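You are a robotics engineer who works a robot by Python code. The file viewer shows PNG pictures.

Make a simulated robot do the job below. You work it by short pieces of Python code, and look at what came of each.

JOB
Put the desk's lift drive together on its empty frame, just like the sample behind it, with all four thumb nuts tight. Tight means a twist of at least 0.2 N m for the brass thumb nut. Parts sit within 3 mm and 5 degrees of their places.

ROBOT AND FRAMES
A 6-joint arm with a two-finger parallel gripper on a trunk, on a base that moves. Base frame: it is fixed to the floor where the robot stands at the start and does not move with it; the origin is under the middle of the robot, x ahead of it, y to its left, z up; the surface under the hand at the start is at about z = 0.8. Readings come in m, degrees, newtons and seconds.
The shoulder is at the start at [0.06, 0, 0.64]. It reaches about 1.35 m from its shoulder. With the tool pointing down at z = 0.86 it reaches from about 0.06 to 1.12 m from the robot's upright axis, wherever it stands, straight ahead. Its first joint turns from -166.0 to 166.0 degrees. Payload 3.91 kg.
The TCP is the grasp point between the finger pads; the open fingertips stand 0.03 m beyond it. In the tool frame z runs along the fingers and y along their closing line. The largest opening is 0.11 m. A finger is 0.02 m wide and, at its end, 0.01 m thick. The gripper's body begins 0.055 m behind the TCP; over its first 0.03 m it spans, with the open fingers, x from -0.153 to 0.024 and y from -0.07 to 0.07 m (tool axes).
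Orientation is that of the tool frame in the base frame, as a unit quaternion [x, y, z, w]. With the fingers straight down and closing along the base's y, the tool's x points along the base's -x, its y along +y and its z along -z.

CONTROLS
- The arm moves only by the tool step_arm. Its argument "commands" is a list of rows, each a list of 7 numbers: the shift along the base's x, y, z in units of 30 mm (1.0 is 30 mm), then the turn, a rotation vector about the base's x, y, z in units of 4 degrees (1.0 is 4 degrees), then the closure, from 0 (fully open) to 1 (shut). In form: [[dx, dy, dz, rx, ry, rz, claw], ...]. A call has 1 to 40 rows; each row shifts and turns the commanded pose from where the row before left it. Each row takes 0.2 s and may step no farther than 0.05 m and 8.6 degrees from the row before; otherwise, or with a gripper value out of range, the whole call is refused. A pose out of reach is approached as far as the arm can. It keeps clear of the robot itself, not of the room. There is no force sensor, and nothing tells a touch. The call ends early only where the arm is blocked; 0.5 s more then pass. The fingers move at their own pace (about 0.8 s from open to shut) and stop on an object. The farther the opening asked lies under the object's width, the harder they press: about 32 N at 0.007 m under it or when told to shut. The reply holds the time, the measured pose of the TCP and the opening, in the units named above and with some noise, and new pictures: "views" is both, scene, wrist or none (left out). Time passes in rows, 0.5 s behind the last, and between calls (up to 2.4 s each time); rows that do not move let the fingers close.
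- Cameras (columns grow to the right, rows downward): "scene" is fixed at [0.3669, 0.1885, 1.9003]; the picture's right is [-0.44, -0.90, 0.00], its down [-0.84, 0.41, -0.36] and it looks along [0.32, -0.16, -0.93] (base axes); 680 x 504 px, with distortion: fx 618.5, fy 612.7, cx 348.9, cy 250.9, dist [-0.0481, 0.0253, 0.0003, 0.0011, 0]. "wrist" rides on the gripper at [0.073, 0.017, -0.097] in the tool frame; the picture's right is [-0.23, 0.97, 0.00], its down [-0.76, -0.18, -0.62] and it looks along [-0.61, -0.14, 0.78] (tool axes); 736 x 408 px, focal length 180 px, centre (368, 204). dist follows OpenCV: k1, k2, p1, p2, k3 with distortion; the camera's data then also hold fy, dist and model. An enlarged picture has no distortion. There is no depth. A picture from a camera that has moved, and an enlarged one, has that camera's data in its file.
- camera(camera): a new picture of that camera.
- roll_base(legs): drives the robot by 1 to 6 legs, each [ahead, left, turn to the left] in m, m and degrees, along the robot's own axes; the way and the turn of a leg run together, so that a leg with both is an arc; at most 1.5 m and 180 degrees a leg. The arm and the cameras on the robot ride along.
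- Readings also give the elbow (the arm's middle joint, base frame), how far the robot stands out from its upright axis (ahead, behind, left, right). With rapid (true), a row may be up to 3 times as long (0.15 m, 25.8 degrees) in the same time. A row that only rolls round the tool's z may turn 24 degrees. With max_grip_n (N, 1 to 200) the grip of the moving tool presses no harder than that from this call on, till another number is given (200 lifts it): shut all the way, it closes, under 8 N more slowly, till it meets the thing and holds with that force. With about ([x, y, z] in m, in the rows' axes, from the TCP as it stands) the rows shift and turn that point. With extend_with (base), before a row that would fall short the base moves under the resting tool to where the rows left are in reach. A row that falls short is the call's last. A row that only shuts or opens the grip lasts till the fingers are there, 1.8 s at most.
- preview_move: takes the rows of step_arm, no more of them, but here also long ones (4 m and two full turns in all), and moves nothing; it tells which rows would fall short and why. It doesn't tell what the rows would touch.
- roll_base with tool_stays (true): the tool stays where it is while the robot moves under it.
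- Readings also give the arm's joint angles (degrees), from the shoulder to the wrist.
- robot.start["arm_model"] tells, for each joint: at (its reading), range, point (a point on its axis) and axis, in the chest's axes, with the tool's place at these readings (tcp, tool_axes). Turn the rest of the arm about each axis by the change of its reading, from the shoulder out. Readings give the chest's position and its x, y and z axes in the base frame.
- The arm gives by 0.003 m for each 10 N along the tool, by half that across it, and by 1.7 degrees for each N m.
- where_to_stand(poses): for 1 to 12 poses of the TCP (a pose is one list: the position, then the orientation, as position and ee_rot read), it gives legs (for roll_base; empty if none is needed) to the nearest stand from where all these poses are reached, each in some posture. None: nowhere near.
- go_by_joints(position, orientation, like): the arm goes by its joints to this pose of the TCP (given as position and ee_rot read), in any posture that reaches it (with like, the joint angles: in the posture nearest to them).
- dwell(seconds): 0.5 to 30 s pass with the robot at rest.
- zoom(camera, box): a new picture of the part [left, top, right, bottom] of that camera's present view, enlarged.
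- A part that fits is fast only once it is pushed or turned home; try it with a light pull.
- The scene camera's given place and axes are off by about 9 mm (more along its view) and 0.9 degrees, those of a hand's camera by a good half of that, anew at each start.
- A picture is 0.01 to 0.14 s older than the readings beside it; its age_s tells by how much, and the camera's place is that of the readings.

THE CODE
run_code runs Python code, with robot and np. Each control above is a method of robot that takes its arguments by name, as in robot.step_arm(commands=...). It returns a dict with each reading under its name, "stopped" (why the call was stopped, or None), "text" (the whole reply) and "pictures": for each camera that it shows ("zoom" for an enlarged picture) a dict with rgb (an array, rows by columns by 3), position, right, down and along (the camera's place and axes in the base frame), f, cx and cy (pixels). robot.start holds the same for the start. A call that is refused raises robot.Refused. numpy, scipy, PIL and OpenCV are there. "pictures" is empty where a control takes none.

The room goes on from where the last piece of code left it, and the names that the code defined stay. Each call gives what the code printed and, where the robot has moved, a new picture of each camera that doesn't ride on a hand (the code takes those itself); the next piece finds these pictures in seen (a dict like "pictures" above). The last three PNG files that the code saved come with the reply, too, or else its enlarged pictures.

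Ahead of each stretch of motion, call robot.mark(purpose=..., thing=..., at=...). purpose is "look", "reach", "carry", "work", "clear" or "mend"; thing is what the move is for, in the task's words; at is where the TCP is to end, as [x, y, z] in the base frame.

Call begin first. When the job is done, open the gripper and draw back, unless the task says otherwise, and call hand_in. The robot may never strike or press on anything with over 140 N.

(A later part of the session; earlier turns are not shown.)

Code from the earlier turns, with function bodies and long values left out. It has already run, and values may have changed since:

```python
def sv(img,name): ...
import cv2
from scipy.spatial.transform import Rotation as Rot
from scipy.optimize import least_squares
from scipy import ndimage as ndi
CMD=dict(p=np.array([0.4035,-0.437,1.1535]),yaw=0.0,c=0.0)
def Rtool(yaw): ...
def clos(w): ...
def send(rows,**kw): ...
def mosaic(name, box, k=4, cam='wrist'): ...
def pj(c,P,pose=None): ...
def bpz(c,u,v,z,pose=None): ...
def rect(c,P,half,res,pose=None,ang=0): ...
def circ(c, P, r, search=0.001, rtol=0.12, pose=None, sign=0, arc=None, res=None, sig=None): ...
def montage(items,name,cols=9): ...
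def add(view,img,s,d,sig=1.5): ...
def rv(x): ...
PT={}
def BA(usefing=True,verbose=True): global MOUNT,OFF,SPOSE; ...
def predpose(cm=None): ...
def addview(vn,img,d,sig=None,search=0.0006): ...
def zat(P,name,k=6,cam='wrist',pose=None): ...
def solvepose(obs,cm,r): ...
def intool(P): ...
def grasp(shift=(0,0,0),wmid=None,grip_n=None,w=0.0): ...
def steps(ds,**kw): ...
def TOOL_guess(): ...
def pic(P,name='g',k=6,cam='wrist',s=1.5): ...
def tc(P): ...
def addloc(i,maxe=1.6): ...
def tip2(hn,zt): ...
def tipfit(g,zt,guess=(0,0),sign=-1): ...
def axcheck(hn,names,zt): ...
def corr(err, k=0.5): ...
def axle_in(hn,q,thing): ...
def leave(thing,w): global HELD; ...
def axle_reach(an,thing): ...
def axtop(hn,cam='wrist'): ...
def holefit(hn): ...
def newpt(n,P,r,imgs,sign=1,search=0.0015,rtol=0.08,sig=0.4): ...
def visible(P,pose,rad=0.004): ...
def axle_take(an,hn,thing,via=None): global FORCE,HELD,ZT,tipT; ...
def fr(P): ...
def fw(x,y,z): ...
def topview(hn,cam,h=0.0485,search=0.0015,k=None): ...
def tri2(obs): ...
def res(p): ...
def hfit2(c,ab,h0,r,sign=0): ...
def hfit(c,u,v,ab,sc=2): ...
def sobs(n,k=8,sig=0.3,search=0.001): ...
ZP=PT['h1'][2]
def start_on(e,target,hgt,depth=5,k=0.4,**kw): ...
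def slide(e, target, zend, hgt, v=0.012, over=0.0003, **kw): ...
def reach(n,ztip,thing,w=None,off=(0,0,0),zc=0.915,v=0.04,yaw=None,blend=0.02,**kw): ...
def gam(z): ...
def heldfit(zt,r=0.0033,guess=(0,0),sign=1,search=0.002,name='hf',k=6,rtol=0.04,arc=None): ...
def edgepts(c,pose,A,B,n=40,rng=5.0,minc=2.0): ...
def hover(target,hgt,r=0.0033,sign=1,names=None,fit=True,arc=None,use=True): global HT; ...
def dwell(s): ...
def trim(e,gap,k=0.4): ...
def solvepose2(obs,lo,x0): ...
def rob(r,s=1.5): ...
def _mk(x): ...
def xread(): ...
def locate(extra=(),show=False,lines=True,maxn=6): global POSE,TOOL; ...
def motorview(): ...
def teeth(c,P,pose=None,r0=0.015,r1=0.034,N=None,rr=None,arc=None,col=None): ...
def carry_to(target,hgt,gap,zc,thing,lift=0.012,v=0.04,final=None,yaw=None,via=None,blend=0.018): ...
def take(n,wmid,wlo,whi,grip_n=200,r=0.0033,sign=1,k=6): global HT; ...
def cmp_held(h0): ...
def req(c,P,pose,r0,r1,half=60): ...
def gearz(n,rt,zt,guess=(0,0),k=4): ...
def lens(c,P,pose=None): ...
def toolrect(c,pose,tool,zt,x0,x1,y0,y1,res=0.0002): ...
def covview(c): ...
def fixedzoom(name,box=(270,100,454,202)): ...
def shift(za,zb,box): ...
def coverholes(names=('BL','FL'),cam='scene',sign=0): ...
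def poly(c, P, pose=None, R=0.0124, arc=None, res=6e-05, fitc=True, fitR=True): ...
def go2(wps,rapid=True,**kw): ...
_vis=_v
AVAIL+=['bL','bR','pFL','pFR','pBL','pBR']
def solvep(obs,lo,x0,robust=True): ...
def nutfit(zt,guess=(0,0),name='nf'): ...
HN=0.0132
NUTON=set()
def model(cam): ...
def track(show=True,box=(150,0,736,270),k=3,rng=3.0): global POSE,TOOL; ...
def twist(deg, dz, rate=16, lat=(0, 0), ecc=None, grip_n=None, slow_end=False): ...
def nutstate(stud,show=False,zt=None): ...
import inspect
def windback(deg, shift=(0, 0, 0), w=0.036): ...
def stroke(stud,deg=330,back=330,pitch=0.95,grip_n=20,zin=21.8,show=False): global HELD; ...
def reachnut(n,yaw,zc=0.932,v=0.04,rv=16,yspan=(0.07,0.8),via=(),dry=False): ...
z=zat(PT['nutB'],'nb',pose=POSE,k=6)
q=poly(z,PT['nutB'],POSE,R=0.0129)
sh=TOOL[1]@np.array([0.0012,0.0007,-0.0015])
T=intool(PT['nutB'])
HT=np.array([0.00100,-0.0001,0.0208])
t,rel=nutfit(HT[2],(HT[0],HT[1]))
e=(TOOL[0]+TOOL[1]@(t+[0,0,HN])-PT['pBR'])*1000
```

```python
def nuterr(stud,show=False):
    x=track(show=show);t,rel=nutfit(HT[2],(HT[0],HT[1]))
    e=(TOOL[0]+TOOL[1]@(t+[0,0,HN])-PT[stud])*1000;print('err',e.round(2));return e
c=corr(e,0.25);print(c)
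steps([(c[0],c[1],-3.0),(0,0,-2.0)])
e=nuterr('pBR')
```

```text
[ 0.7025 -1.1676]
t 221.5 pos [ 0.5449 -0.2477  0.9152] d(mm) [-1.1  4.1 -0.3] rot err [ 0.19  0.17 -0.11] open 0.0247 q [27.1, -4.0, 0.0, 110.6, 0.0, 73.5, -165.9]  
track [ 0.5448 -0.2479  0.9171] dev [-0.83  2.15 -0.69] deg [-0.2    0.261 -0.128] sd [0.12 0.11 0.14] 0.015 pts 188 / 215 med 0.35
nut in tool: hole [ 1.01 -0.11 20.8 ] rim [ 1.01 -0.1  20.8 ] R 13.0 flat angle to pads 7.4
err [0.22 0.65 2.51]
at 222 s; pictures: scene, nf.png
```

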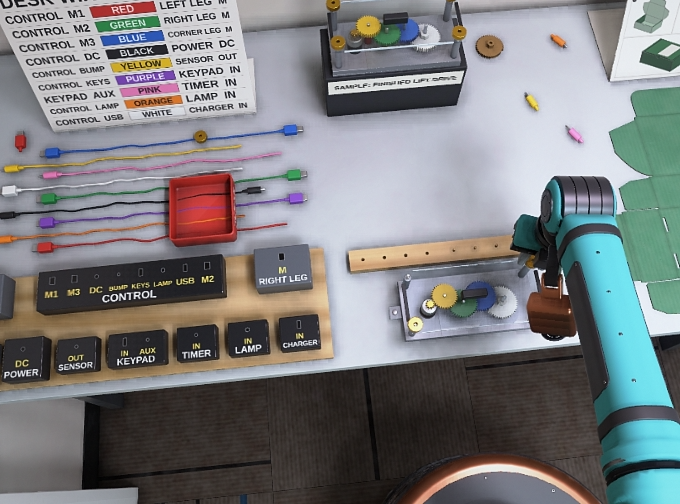

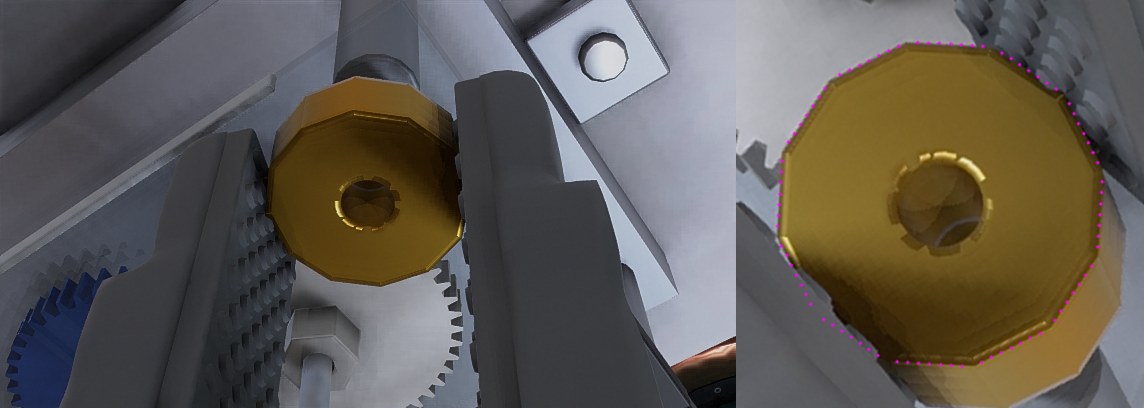

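```python
steps([(-e[0],-e[1]*1.05,-1.0),(0,0,-1.5),(0,0,-2.2),(0,0,-1.8)])
e=nuterr('pBR')
```

```text
t 222.7 pos [ 0.545  -0.2473  0.9091] d(mm) [-0.8  5.2  0.1] rot err [ 0.19  0.17 -0.11] open 0.0247 q [27.1, -3.9, 0.0, 111.2, 0.1, 72.7, -166.1]  
track [ 0.5442 -0.2486  0.9101] dev [-1.2   2.11 -1.21] deg [-0.24   0.268 -0.142] sd [0.11 0.1  0.14] 0.015 pts 183 / 206 med 0.36
nut in tool: hole [ 1.01 -0.1  20.8 ] rim [ 1.01 -0.1  20.8 ] R 13.0 flat angle to pads 7.4
err [-0.38 -0.09 -4.51]
at 223 s; pictures: scene, nf.png
```

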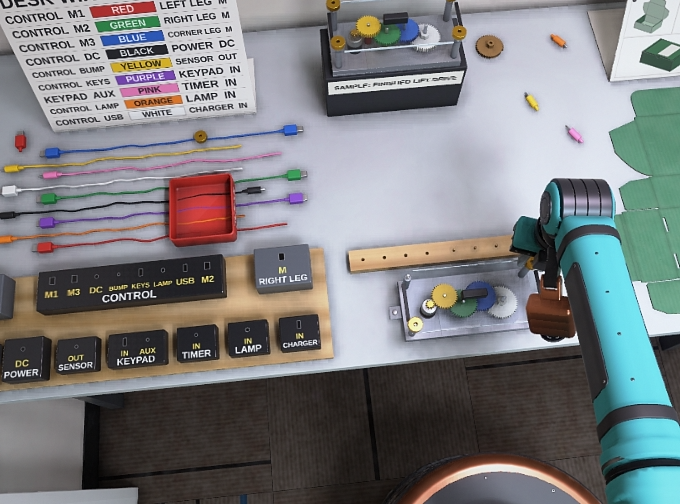

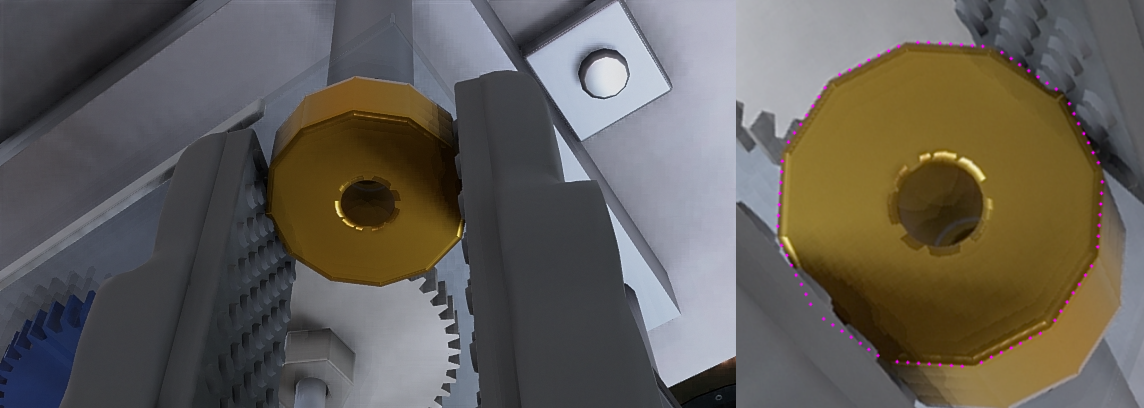

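```python
def twrows(deg,dz,rate=22,ecc=(0,0,0),c=1.0,y0=None):
    ecc=np.array(ecc,float);n=max(2,int(np.ceil(abs(deg)/rate+0.9)));w=np.ones(n);w[0]=0.55;w[-1]=0.55
    f=np.r_[0,np.cumsum(w)]/w.sum();y0=CMD['yaw'] if y0 is None else y0;rows=[]
    off=lambda y:-Rtool(y)@ecc
    for i in range(n):
        d=off(y0-deg*f[i+1])-off(y0-deg*f[i]);d[2]=dz/1000*(f[i+1]-f[i])
        rows.append([*(d/0.03),0,0,-deg*(f[i+1]-f[i])/4,c])
    return rows
def firststroke(stud,e,deg=330):
    top=66.2+e[2]+13.2;dz=-(top-73.3)-0.5
    robot.mark(purpose='work',thing='thumb nut',at=[float(PT[stud][0]),float(PT[stud][1]),float(ZP+0.0724+HT[2])])
    rows=[[-e[0]*0.7/30,-e[1]*0.7/30,dz/30,0,0,0,1.0]]+twrows(deg,-deg/360,ecc=(HT[0]*0.8,HT[1]*0.5,0))
    send(rows,rapid=True);NUTON.add(stud)
    return nutstate(stud)
s=firststroke('pBR',e)
```

```text
t 226.5 pos [ 0.5435 -0.2466  0.9074] d(mm) [-2.4  6.2  1.4] rot err [0.02 0.23 0.22] open 0.0232 q [27.1, -3.8, 0.0, 111.3, -0.2, 72.7, 163.8]  
track [ 0.5435 -0.249   0.9066] dev [-2.07  2.04 -1.69] deg [-0.103  0.372  0.909] sd [0.12 0.08 0.11] 0.017 pts 156 / 227 med 0.36
nut in tool: hole [ 1.59 -0.47 20.8 ] rim [ 1.45 -0.22 20.8 ] R 13.08 flat angle to pads -7.0
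yaw -191.0 nut top 72.07 (seat 69.2) side miss 0.07; in tool [ 1.96 -0.21 20.06] nut angle mod 30 12.9 yaw lag 0.909 q7+q1+yaw -0.1
at 226 s; pictures: scene, nf.png
```

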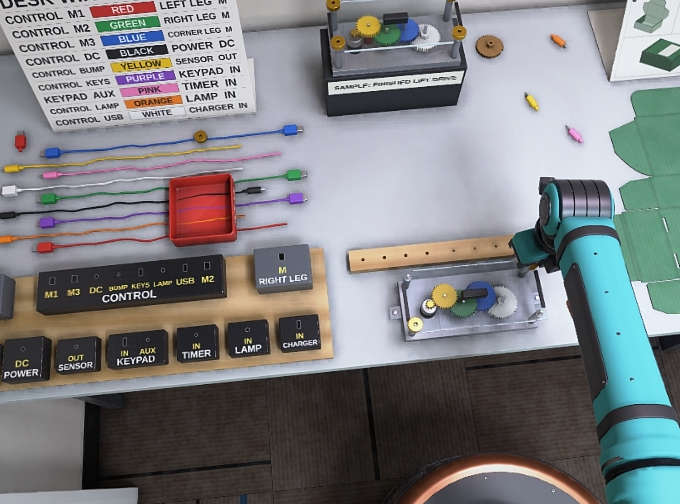

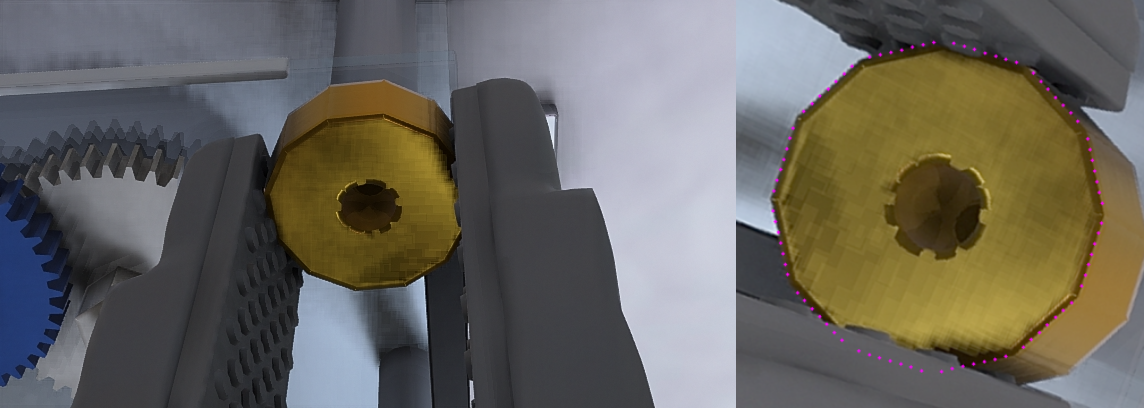

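```python
x=track(show=True)
x=track(show=False,box=(0,0,736,270),rng=4.0)
print(CMD['r']['text'])
```

```text
track [ 0.5435 -0.249   0.9066] dev [-2.03  2.03 -1.67] deg [-0.099  0.393  0.911] sd [0.13 0.08 0.12] 0.019 pts 154 / 227 med 0.35
track [ 0.5403 -0.248   0.9082] dev [-5.19  3.05 -0.12] deg [-0.418  0.233  0.105] sd [0.13 0.11 0.21] 0.026 pts 155 / 309 med 0.52
time_s: 226.5
position: [0.5435, -0.2466, 0.9074]
ee_rot: [0.996, -0.094, -0.002, 0.0]
opening: 0.0232
joint angles: [27.1, -3.8, 0.0, 111.3, -0.2, 72.7, 163.8]
elbow: [0.0672, -0.0014, 1.2354]
joints allow a turn about the tool's z of: [0.0, -330.0]
robot x, y, heading: [0.0008, 0.0009, -0.3]
stands out: [0.641, 0.305, 0.305, 0.311]
chest position: [0.0617, 0.0014, 0.6397]
chest axes: [[1.0, 0.0001, -0.0018], [-0.0001, 1.0, 0.0007], [0.0018, -0.0007, 1.0]]
at 226 s; pictures: track.png
```

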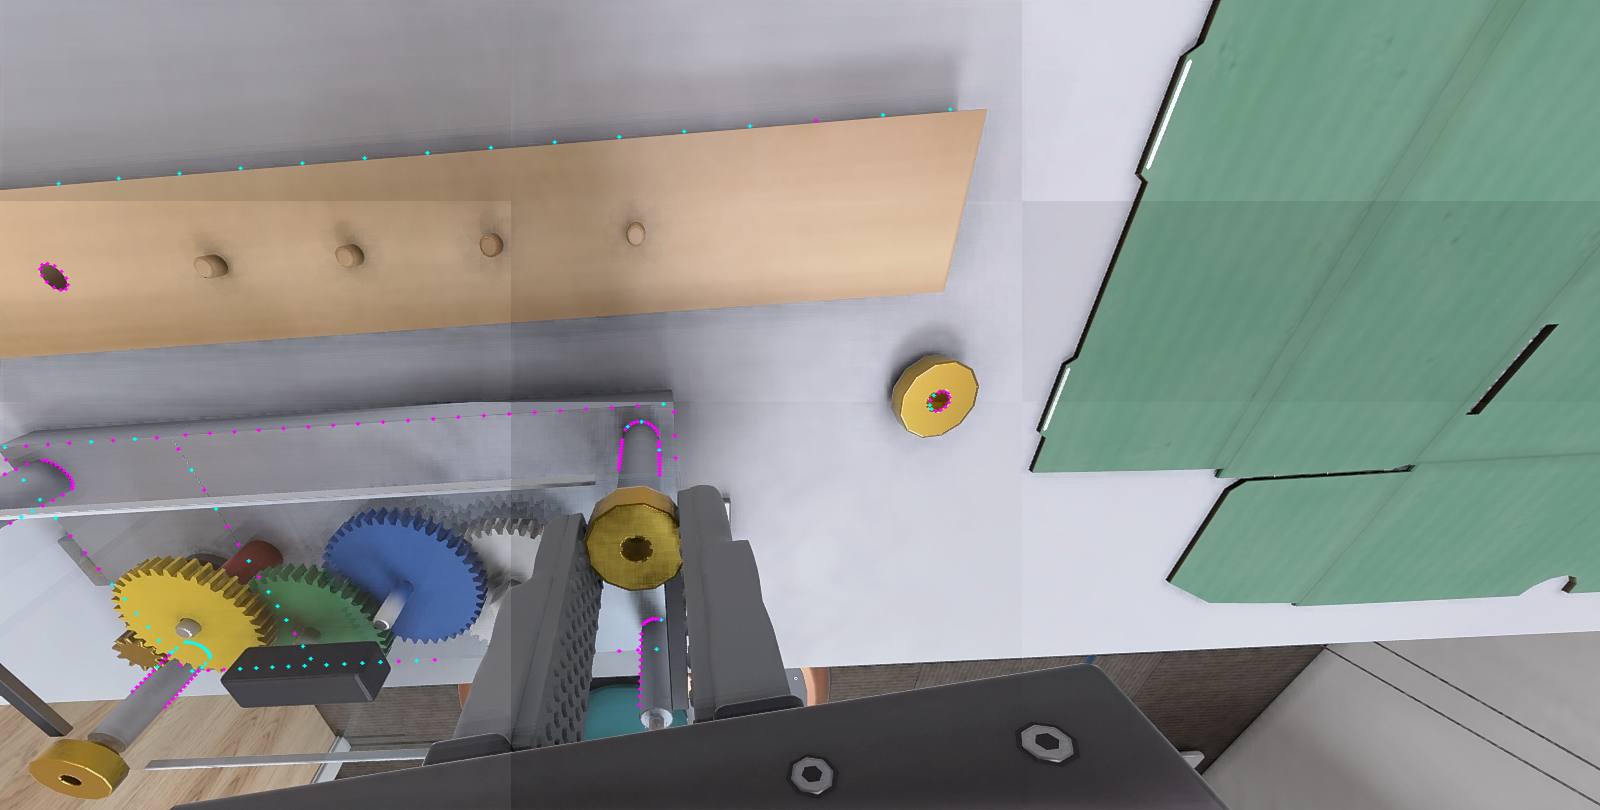

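```python
def track(show=True,box=(100,0,736,270),k=3,rng=3.0,verbose=False):
    global POSE,TOOL
    c=mosaic('tm',list(box),k=k);x=np.r_[xread(),0,0,0];pose,tool=_mk(x);H,W=c['rgb'].shape[:2]
    P,D=model(pose[0]);ok=((P-pose[0])@pose[1][:,2]>0.03);P,D=P[ok],D[ok];uv=pj(c,P,pose)
    ok=(uv[:,0]>15)&(uv[:,0]<W-15)&(uv[:,1]>8)&(uv[:,1]<H-15)&np.array([_vis(p,pose,0.002) for p in P]);P,D=P[ok],D[ok]
    img=255*(c['rgb']/255.)**0.7
    def grads(s):
        g=ndi.gaussian_filter(img,(s,s,0));return np.gradient(g,axis=(0,1))
    def normals(ps):
        uv=pj(c,P,ps);d=pj(c,P+D*1e-4,ps)-uv;d/=np.linalg.norm(d,axis=1)[:,None];return uv,np.stack([-d[:,1],d[:,0]],1)
    gy1,gx1=grads(1.2);uv,nn0=normals(pose)
    def E(uv):
        i=np.clip(np.round(uv[...,1]).astype(int),0,H-1);j=np.clip(np.round(uv[...,0]).astype(int),0,W-1)
        return np.sqrt(np.linalg.norm(gx1[i,j]*nn0[:,0,None]+gy1[i,j]*nn0[:,1,None],axis=-1)).mean(-1)
    g=np.arange(-rng,rng+.01,0.5)*0.001;gy,gx=grads(0.7);xr=xread();sols=[]
    for a0 in ([0,0,-0.3],[0,0,0.2],[0,0,0.7],[-0.2,0.2,0.2],[0.2,-0.2,0.2],[-0.2,-0.2,0.2],[0.2,0.2,0.2]):
        x=np.r_[xr,np.radians(a0)];pose,tool=_mk(x);cand=[]
        G=np.array([[dx,dy,dz] for dx in g for dy in g for dz in g])
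        U=pj(c,(P[None]-G[:,None]).reshape(-1,3),pose).reshape(len(G),len(P),2);s=E(U);x[:3]+=G[s.argmax()];pose,tool=_mk(x)
        for rg in (5,3.5,2.5,1.5):
            uv,nn=normals(pose);s=np.arange(-rg,rg+.01,0.2);Q=uv[:,None]+s[None,:,None]*nn[:,None]
            e=np.sqrt(sum((ndi.map_coordinates(gx[...,k_],[Q[...,1],Q[...,0]],order=1)*nn[:,:1]+ndi.map_coordinates(gy[...,k_],[Q[...,1],Q[...,0]],order=1)*nn[:,1:])**2 for k_ in range(3)))
            i=e.argmax(1);m=(i>0)&(i<len(s)-1)&(e.max(1)>2.5);T_=uv+s[i][:,None]*nn
            def res(y):
                x_=y-1;ps,_=_mk(x_*.001);return np.r_[rob(((pj(c,P[m],ps)-T_[m])*nn[m]).sum(1)/0.45,1.5)*0.7,(x_[:3]*.001-xr)/0.0015,x_[3:]/np.array([3,3,5])]
            o=least_squares(res,x*1000+1);x=(o.x-1)*.001;pose,tool=_mk(x)
        r_=((pj(c,P[m],pose)-T_[m])*nn[m]).sum(1);score=np.exp(-(r_/0.7)**2).sum()
        sols.append((score,x.copy(),m.copy(),r_,o))
        if verbose: print(a0,round(score,1),(x[:3]*1000).round(2),np.degrees(x[3:]).round(2),m.sum())
    score,x,m,r_,o=max(sols,key=lambda s:s[0]);pose,tool=_mk(x)
    sd=np.sqrt(np.diag(np.linalg.inv(o.jac.T@o.jac)))
    POSE,TOOL=pose,tool;c['pose']=pose
    print('track',tool[0],'dev',(x[:3]*1000).round(2),'deg',np.degrees(x[3:]).round(3),'sd',sd[:3].round(2),'pts',m.sum(),'/',len(P),'med',np.median(np.abs(r_)).round(2))
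    if show:
        v=img.astype(np.uint8).copy()
        for u,k_ in zip(pj(c,P,pose),m): cv2.circle(v,(int(round(u[0]*8)),int(round(u[1]*8))),11,(255,0,255) if k_ else (0,255,255),-1,cv2.LINE_AA,3)
        sv(v[:,:1600],'track.png')
    return x
x=track(verbose=True)
s=nutstate('pBR')
```

```text
[0, 0, -0.3] 85.1 [-4.11  2.25 -2.78] [0.13 0.07 0.45] 152
[0, 0, 0.2] 119.7 [-2.12  1.9  -1.77] [-0.07  0.36  0.9 ] 183
[0, 0, 0.7] 118.8 [-1.65  1.91 -1.41] [-0.15  0.44  1.  ] 192
[-0.2, 0.2, 0.2] 118.5 [-2.28  1.88 -1.84] [-0.05  0.33  0.86] 180
[0.2, -0.2, 0.2] 120.3 [-2.07  1.87 -1.77] [-0.06  0.37  0.91] 181
[-0.2, -0.2, 0.2] 119.6 [-2.11  1.89 -1.79] [-0.06  0.37  0.9 ] 184
[0.2, 0.2, 0.2] 117.9 [-2.29  1.91 -1.83] [-0.06  0.32  0.87] 181
track [ 0.5434 -0.2492  0.9065] dev [-2.07  1.87 -1.77] deg [-0.063  0.372  0.907] sd [0.12 0.08 0.12] pts 181 / 273 med 0.39
track [ 0.5433 -0.2492  0.9065] dev [-2.19  1.89 -1.8 ] deg [-0.053  0.36   0.882] sd [0.12 0.08 0.12] pts 184 / 273 med 0.33
nut in tool: hole [ 1.26 -0.34 20.8 ] rim [ 1.22 -0.32 20.81] R 12.86 flat angle to pads -7.2
yaw -191.0 nut top 72.44 (seat 69.2) side miss 0.19; in tool [ 1.97 -0.1  19.58] nut angle mod 30 12.7 yaw lag 0.882 q7+q1+yaw -0.1
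at 226 s; pictures: track.png, nf.png
```

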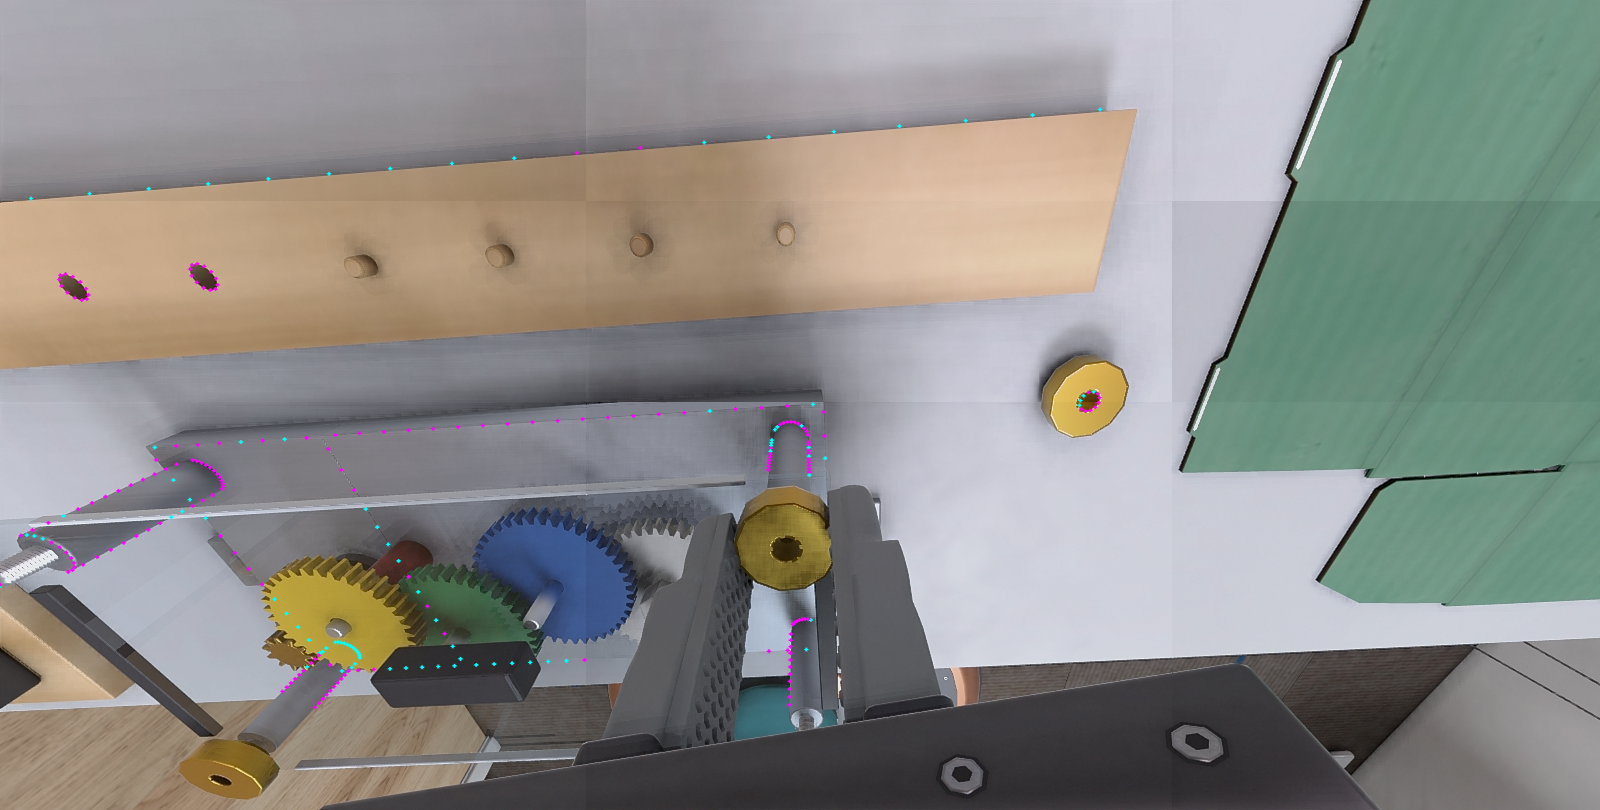

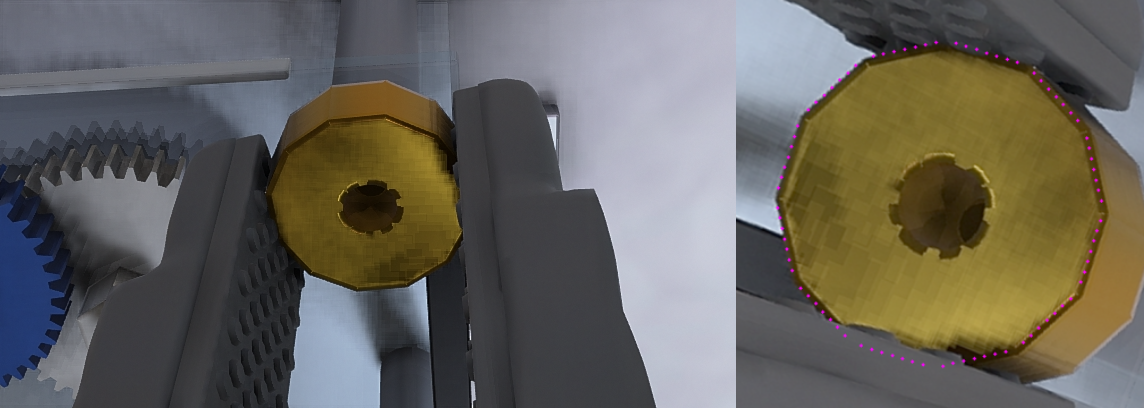

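```python
HELD=None
send([[0,0,0,0,0,0,clos(0.036)]])
s=nutstate('pBR',show=True)
```

```text
t 227.1 pos [ 0.5458 -0.2485  0.9049] d(mm) [-0.1  4.3 -1.1] rot err [-0.24 -0.09  0.22] open 0.0363 q [27.0, -3.9, 0.0, 111.6, -0.2, 72.0, 163.8]  
track [ 0.5455 -0.2486  0.9048] dev [-0.05  2.45 -3.5 ] deg [-0.342  0.133  0.282] sd [0.09 0.08 0.11] pts 204 / 296 med 0.36
nut in tool: hole [-1.49 -0.41 20.8 ] rim [-1.46 -0.36 20.8 ] R 13.04 flat angle to pads -7.6
yaw -191.0 nut top 72.04 (seat 69.2) side miss 0.51; in tool [ 0.07  0.08 18.29] nut angle mod 30 11.7 yaw lag 0.282 q7+q1+yaw -0.2
at 227 s; pictures: scene, track.png, nf.png
```

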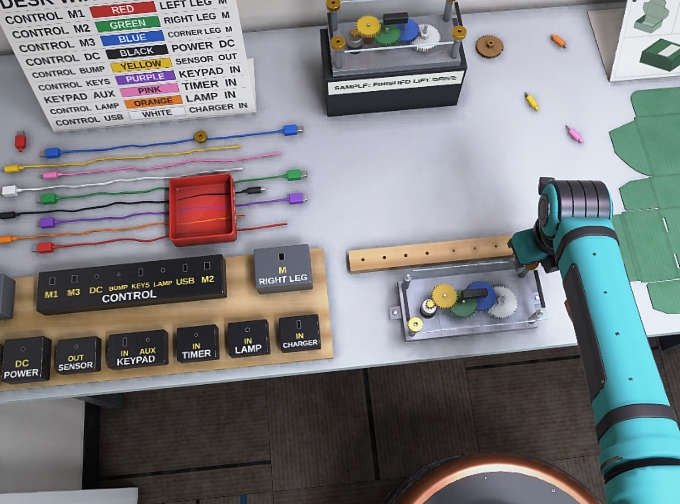

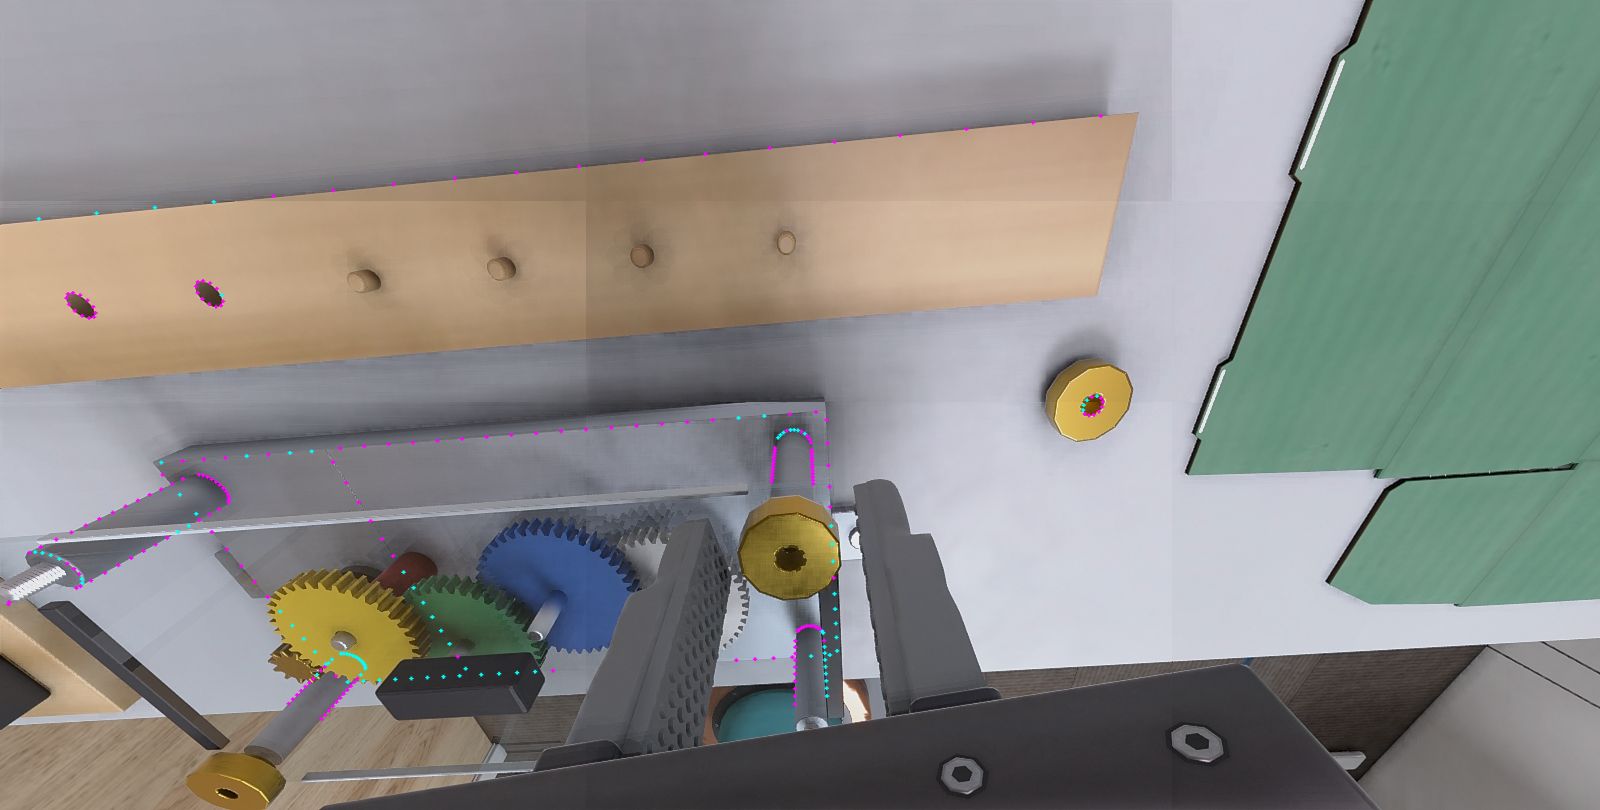

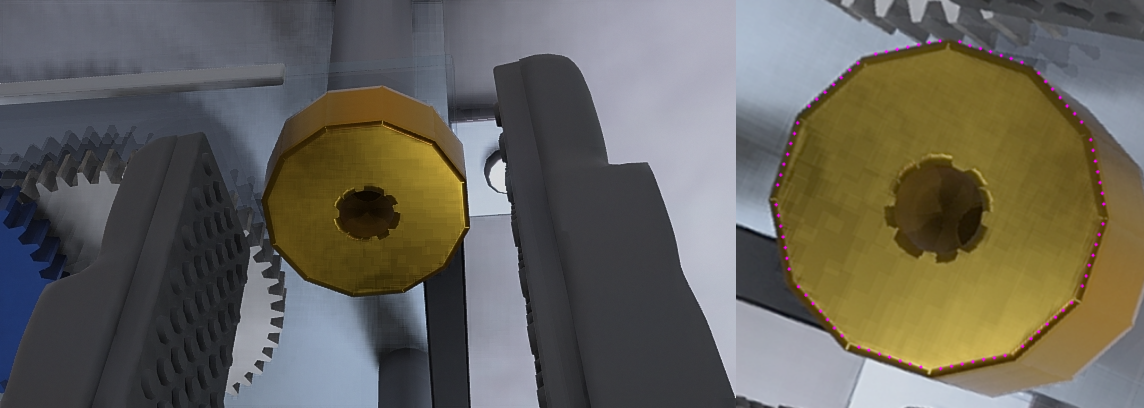

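```python
def windback(deg,shift=(0,0,0),w=0.036):
    c=clos(w);rows=[] if abs(CMD['c']-c)<0.01 else [[0,0,0,0,0,0,c]]
    s=np.array(shift,float)/30
    rows.append([*s,0,0,2.0,c]);rest=deg-8
    n=int(np.ceil(rest/23.9+0.45));wt=np.ones(n);wt[-1]=0.55
    rows+=[[0,0,0,0,0,rest*k/wt.sum()/4,c] for k in wt]
    return send(rows)
def back(stud,deg=315,dz=0,k=0.5):
    global HELD
    e=(PT[stud]-TOOL[0])*1000;HELD=None
    windback(deg,shift=(k*e[0],k*e[1],dz))
    return nutstate(stud)
def turn(stud,s,deg=315,grip_n=20,zin=21.5,pitch=1.0,rate=22,feed=None):
    global HELD
    e=(PT[stud]-TOOL[0])*1000;dz=float(np.clip(zin-s['T'][2]*1000,-1.5,1.5))
    send([[e[0]/30*0.8,e[1]/30*0.8,dz/30*0.7,0,0,0,clos(0.029)],[0,0,0,0,0,0,1.0]],max_grip_n=grip_n)
    send(twrows(deg,-pitch*deg/360 if feed is None else feed,rate=rate),rapid=bool(rate>8.4))
    HELD=(0.013,0.021,0.0342)
    return nutstate(stud)
HT=np.array([0,0,0.0212])
s=back('pBR',330,dz=2.8)
```

```text
t 230.6 pos [ 0.5456 -0.2474  0.909 ] d(mm) [-0.2  5.7  0.2] rot err [-0.12 -0.32  0.4 ] open 0.0363 q [27.1, -3.9, 0.0, 111.3, -0.1, 72.3, -166.5]  
track [ 0.5456 -0.25    0.909 ] dev [ 0.14  1.42 -2.04] deg [-0.226  0.057 -0.016] sd [0.11 0.11 0.14] pts 193 / 219 med 0.34
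nut in tool: hole [-0.72 -0.52 21.2 ] rim [-0.65 -0.65 21.2 ] R 12.77 flat angle to pads -7.3
yaw 139.0 nut top 73.42 (seat 69.2) side miss 0.18; in tool [-0.67 -0.58 21.18] nut angle mod 30 11.6 yaw lag -0.016 q7+q1+yaw -0.4
at 231 s; pictures: scene, nf.png
```

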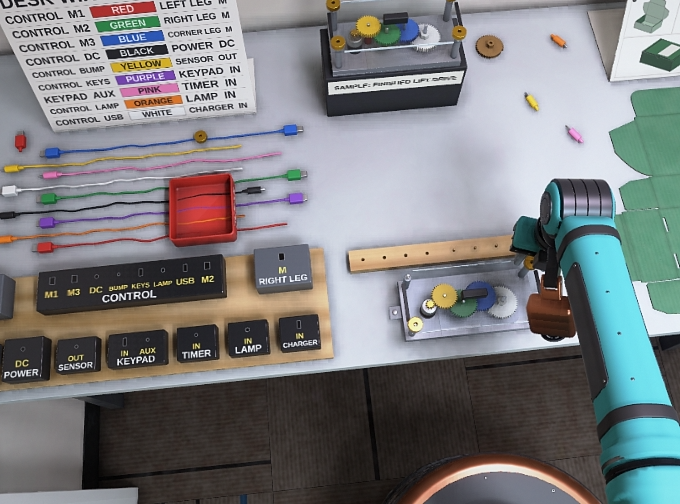

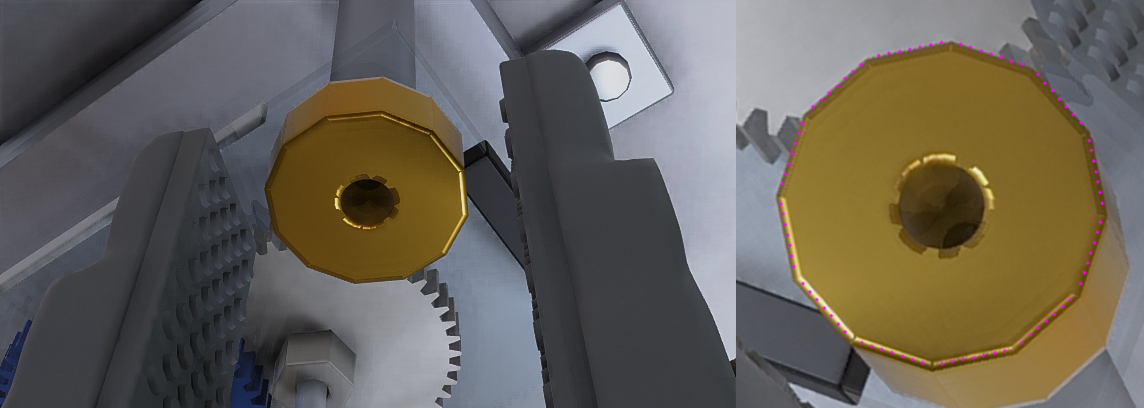

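```python
s=turn('pBR',s,330)
s=back('pBR',330)
```

```text
t 231.4 pos [ 0.5454 -0.2472  0.9091] d(mm) [-0.2  5.4  0.1] rot err [-0.11  0.04 -0.11] open 0.025 q [27.1, -3.9, 0.0, 111.2, 0.0, 72.5, -166.0]  
t 235.3 pos [ 0.5452 -0.2472  0.9071] d(mm) [-0.4  5.4 -1. ] rot err [-0.13 -0.1  -0.25] open 0.0245 q [27.0, -3.9, 0.0, 111.3, -0.2, 72.4, 164.3]  
track [ 0.5455 -0.2492  0.9073] dev [ 0.37  1.6  -3.08] deg [-0.278 -0.035 -0.023] sd [0.09 0.08 0.11] pts 200 / 273 med 0.4
nut in tool: hole [ 0.15 -0.35 21.2 ] rim [ 0.14 -0.4  21.2 ] R 12.7 flat angle to pads -2.6
yaw -191.0 nut top 71.13 (seat 69.2) side miss 0.49; in tool [-0.17 -0.47 21.73] nut angle mod 30 16.4 yaw lag -0.023 q7+q1+yaw 0.3
t 239.5 pos [ 0.5442 -0.2486  0.9068] d(mm) [-1.2  4.  -1.3] rot err [-0.25 -0.03  0.14] open 0.0355 q [27.0, -3.9, 0.0, 111.4, -0.2, 72.3, -166.3]  
track [ 0.5444 -0.2486  0.9064] dev [-0.62  2.24 -4.03] deg [-0.104  0.163  0.299] sd [0.1  0.09 0.17] pts 179 / 215 med 0.28
nut in tool: hole [ 0.71 -0.09 21.2 ] rim [ 0.79 -0.26 21.2 ] R 12.81 flat angle to pads -3.7
yaw 139.0 nut top 71.27 (seat 69.2) side miss 0.05; in tool [ 1.08 -0.07 20.64] nut angle mod 30 15.6 yaw lag 0.299 q7+q1+yaw -0.3
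at 239 s; pictures: scene, nf.png
```

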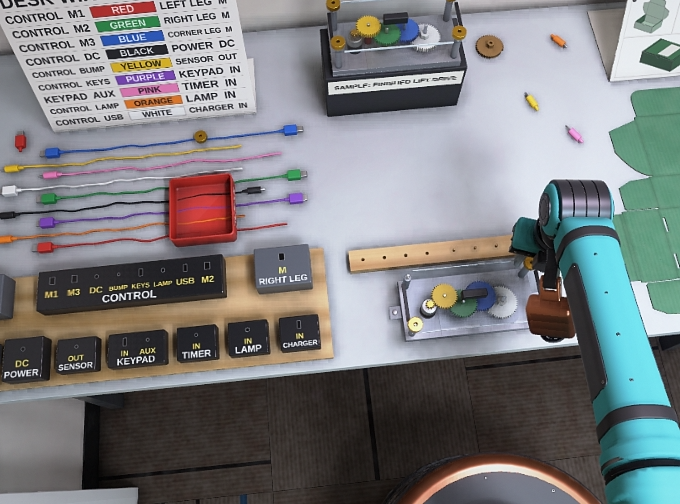

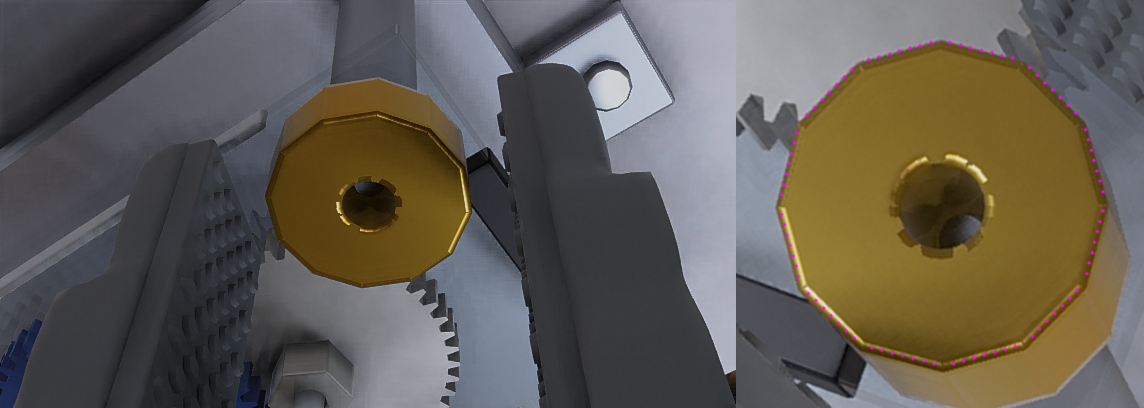

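```python
s=turn('pBR',s,330)
s=back('pBR',330)
```

```text
t 240.3 pos [ 0.5444 -0.2487  0.9064] d(mm) [-1.7  4.4 -2.3] rot err [-0.17  0.19  0.29] open 0.0252 q [27.1, -3.8, 0.0, 111.4, -0.1, 72.4, -166.3]  
t 244.0 pos [ 0.5441 -0.247   0.9058] d(mm) [-2.   6.1 -2. ] rot err [-0.23  0.02  0.1 ] open 0.0252 q [27.1, -3.9, 0.0, 111.5, -0.2, 72.1, 163.8]  
track [ 0.5447 -0.2493  0.9053] dev [-1.05  2.07 -4.76] deg [-0.235  0.072  0.329] sd [0.11 0.08 0.11] pts 183 / 282 med 0.3
nut in tool: hole [ 0.33 -0.45 21.2 ] rim [ 0.28 -0.54 21.2 ] R 12.78 flat angle to pads -3.6
yaw -191.0 nut top 70.21 (seat 69.2) side miss 0.16; in tool [ 0.64 -0.39 20.65] nut angle mod 30 15.8 yaw lag 0.329 q7+q1+yaw -0.1
t 247.9 pos [ 0.5446 -0.2471  0.9058] d(mm) [-1.8  6.  -2. ] rot err [ 0.17 -0.19  0.29] open 0.0358 q [27.3, -3.8, 0.0, 111.4, 0.4, 72.2, -166.7]  
track [ 0.5453 -0.2492  0.9063] dev [-0.74  2.19 -3.72] deg [ 0.037 -0.11  -0.142] sd [0.09 0.1  0.12] pts 194 / 217 med 0.37
nut in tool: hole [-0.14  0.01 21.2 ] rim [-0.11  0.01 21.2 ] R 13.02 flat angle to pads -4.0
yaw 139.0 nut top 71.00 (seat 69.2) side miss 0.06; in tool [ 0.05  0.06 20.91] nut angle mod 30 14.8 yaw lag -0.142 q7+q1+yaw -0.4
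at 248 s; pictures: scene, nf.png
```

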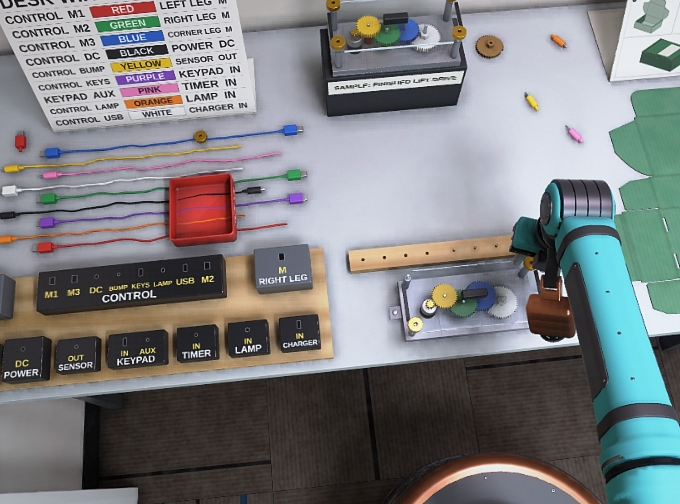

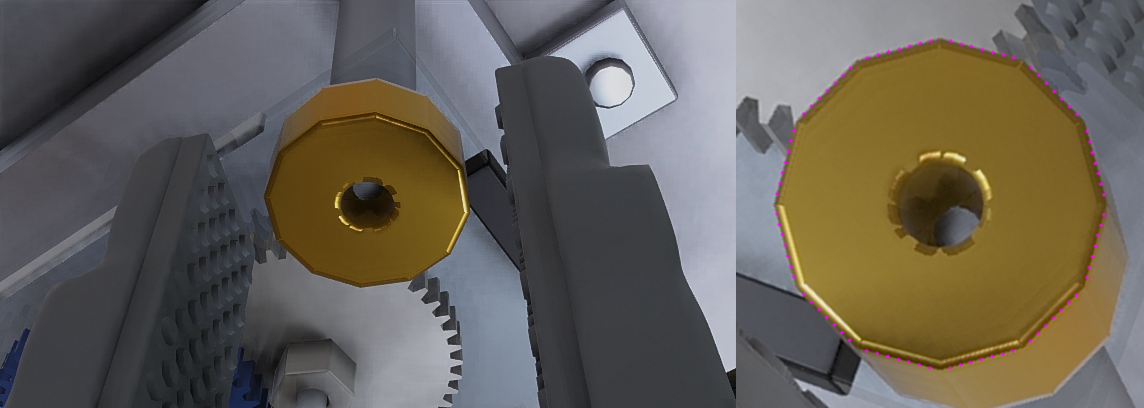

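```python
def tipdepth(stud,s,save=True):
    P=TOOL[0]+TOOL[1]@s['T'];z=zat(P,'tip',pose=POSE,k=6)
    q0=circ(gam(dict(z)),P,0.0034,search=0.001,rtol=0.08,pose=POSE);q=poly(z,q0['P'],POSE,R=0.0129)
    C=(q0['P']+q['P'])/2;res=0.00002
    im,n=rect(z,C,0.005,res,POSE);g=ndi.gaussian_filter(255*(im/255.)**0.6,(3,3,0));gy,gx=np.gradient(g,axis=(0,1))
    d=(POSE[0]-C);u=d[:2]/np.linalg.norm(d[:2]);tn=np.linalg.norm(d[:2])/d[2]
    a=np.radians(np.arange(0,360,4));best=[]
    for dep in np.arange(1.5,6.5,0.04):
        for side in np.arange(-0.3,0.31,0.06):
            c=(u*dep*tn+side*np.array([-u[1],u[0]]))*1e-3;r=0.00197
            X=c+r*np.stack([np.cos(a),np.sin(a)],1);k=np.linalg.norm(X,axis=1)<0.00305
            if k.sum()<15: continue
            x,y=n+X[k,0]/res,n-X[k,1]/res
            e=np.stack([ndi.map_coordinates(gx[...,j],[y,x],order=1)*np.cos(a[k])-ndi.map_coordinates(gy[...,j],[y,x],order=1)*np.sin(a[k]) for j in range(3)],1)
            best.append((np.sqrt(np.linalg.norm(e,axis=1)).mean(),dep,side,x,y))
    b=max(best,key=lambda t:t[0]);v=(255*(im/255.)**0.6).astype(np.uint8)
    for x,y in zip(b[3],b[4]): cv2.circle(v,(int(x),int(y)),2,(255,0,255),-1)
    cv2.circle(v,(int(n),int(n)),int(0.0034/res),(0,255,0),1)
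    if save: sv(v,'tip.png')
    print('tip depth',round(b[1],2),'side',round(b[2],2),'-> nut top',round(66.2+b[1],2));return b[1]
tipdepth('pBR',s)
```

```text
tip depth 4.22 side 0.06 -> nut top 70.42
at 248 s; pictures: tip.png
```

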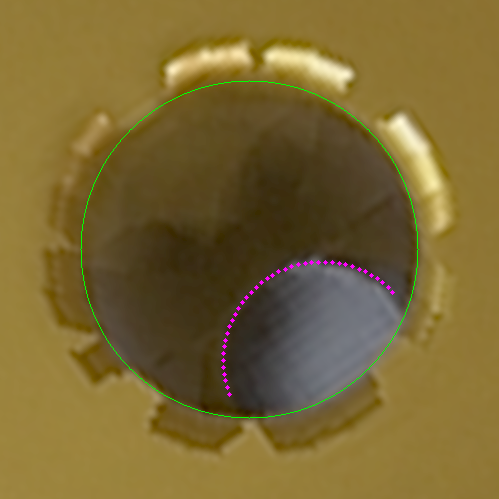

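```python
s=turn('pBR',s,330)
tipdepth('pBR',s)
```

```text
t 249.0 pos [ 0.5459 -0.2475  0.9054] d(mm) [-0.5  5.7 -2.8] rot err [ 0.15  0.07 -0.11] open 0.0235 q [27.1, -3.7, 0.0, 111.3, 0.0, 72.5, -166.0]  
t 253.2 pos [ 0.5458 -0.2468  0.9058] d(mm) [-0.6  6.4 -1.5] rot err [ 0.11 -0.01 -0.14] open 0.0235 q [27.1, -3.8, 0.0, 111.4, 0.0, 72.2, 163.9]  
track [ 0.5454 -0.2493  0.9056] dev [-0.63  2.19 -3.98] deg [-0.16   0.131 -0.01 ] sd [0.09 0.08 0.12] pts 197 / 269 med 0.36
nut in tool: hole [ 0.42 -0.35 21.2 ] rim [ 0.33 -0.44 21.2 ] R 12.7 flat angle to pads -5.7
yaw -191.0 nut top 69.45 (seat 69.2) side miss 0.48; in tool [ 0.07 -0.49 21.69] nut angle mod 30 13.3 yaw lag -0.01 q7+q1+yaw -0.0
tip depth 3.42 side -0.3 -> nut top 69.62
at 253 s; pictures: scene, nf.png, tip.png
```

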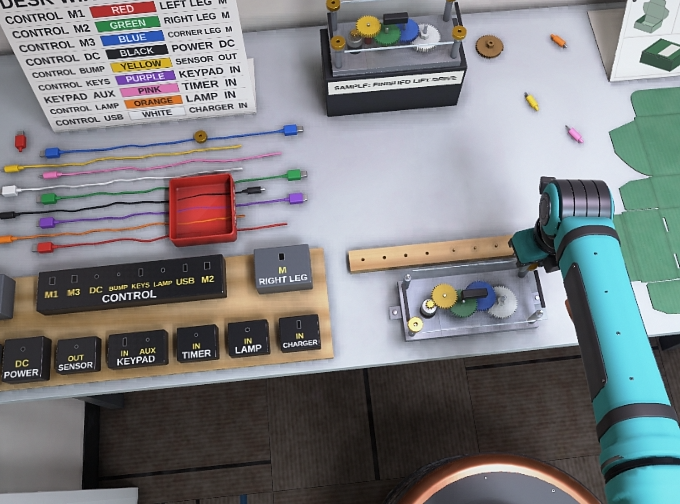

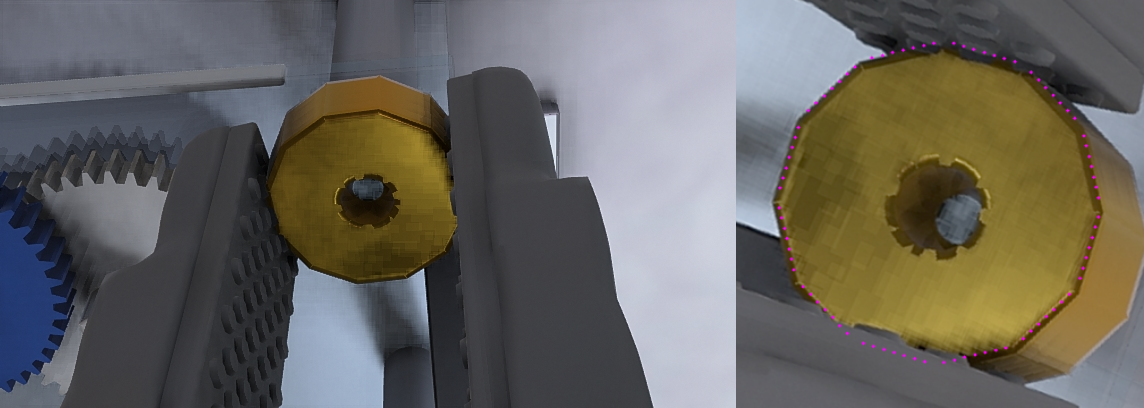

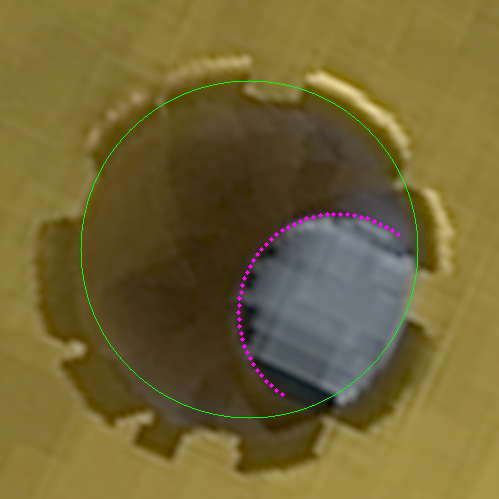

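```python
s=back('pBR',315)
s=turn('pBR',s,170)
tipdepth('pBR',s)
def lag(n=6):
    out=[]
    for i in range(n):
        r=robot.camera(camera='wrist')
        if 'ee_rot' not in r: print(r.keys());return
        R=Rot.from_quat(r['ee_rot']).as_matrix();out.append([np.degrees(Rot.from_matrix(R@Rtool(CMD['yaw']).T).as_rotvec())[2],*np.array(r['joint angles'])[[0,4,6]]])
    print(np.round(out,2).tolist())
lag(3)
```

```text
t 257.4 pos [ 0.5457 -0.2498  0.905 ] d(mm) [-0.6  3.4 -2.3] rot err [-0.1   0.05  0.31] open 0.0357 q [27.1, -3.7, 0.0, 111.5, -0.1, 72.1, -151.4]  
track [ 0.5456 -0.2496  0.9044] dev [-0.35  1.9  -5.18] deg [-0.282  0.192  0.125] sd [0.13 0.12 0.12] pts 134 / 148 med 0.29
nut in tool: hole [-1.2  -0.32 21.2 ] rim [-1.16 -0.4  21.2 ] R 12.96 flat angle to pads 8.5
yaw 124.0 nut top 69.97 (seat 69.2) side miss 0.15; in tool [-0.42 -0.13 19.96] nut angle mod 30 12.6 yaw lag 0.125 q7+q1+yaw -0.3
t 258.9 pos [ 0.5454 -0.2485  0.9052] d(mm) [-0.7  4.5 -3.1] rot err [-0.05  0.16  0.31] open 0.0234 q [27.2, -3.7, 0.0, 111.4, 0.0, 72.3, -151.5]  
t 261.4 pos [ 0.5452 -0.2492  0.9056] d(mm) [-0.9  3.8 -2.2] rot err [0.15 0.06 0.57] open 0.0245 q [27.2, -3.8, 0.0, 111.5, 0.1, 72.2, 18.2]  
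track [ 0.545  -0.2491  0.9047] dev [-0.72  2.16 -5.49] deg [ 0.263 -0.129  0.668] sd [0.08 0.05 0.08] pts 164 / 177 med 0.27
nut in tool: hole [-0.34 -0.08 21.2 ] rim [-0.33 -0.09 21.2 ] R 13.02 flat angle to pads -11.2
yaw -46.0 nut top 68.94 (seat 69.2) side miss 0.07; in tool [-0.38 -0.1  21.27] nut angle mod 30 3.5 yaw lag 0.668 q7+q1+yaw -0.6
tip depth 2.82 side 0.0 -> nut top 69.02
dict_keys(['stopped', 'text', 'taken', 'pictures'])
at 261 s; pictures: scene, nf.png, tip.png
```

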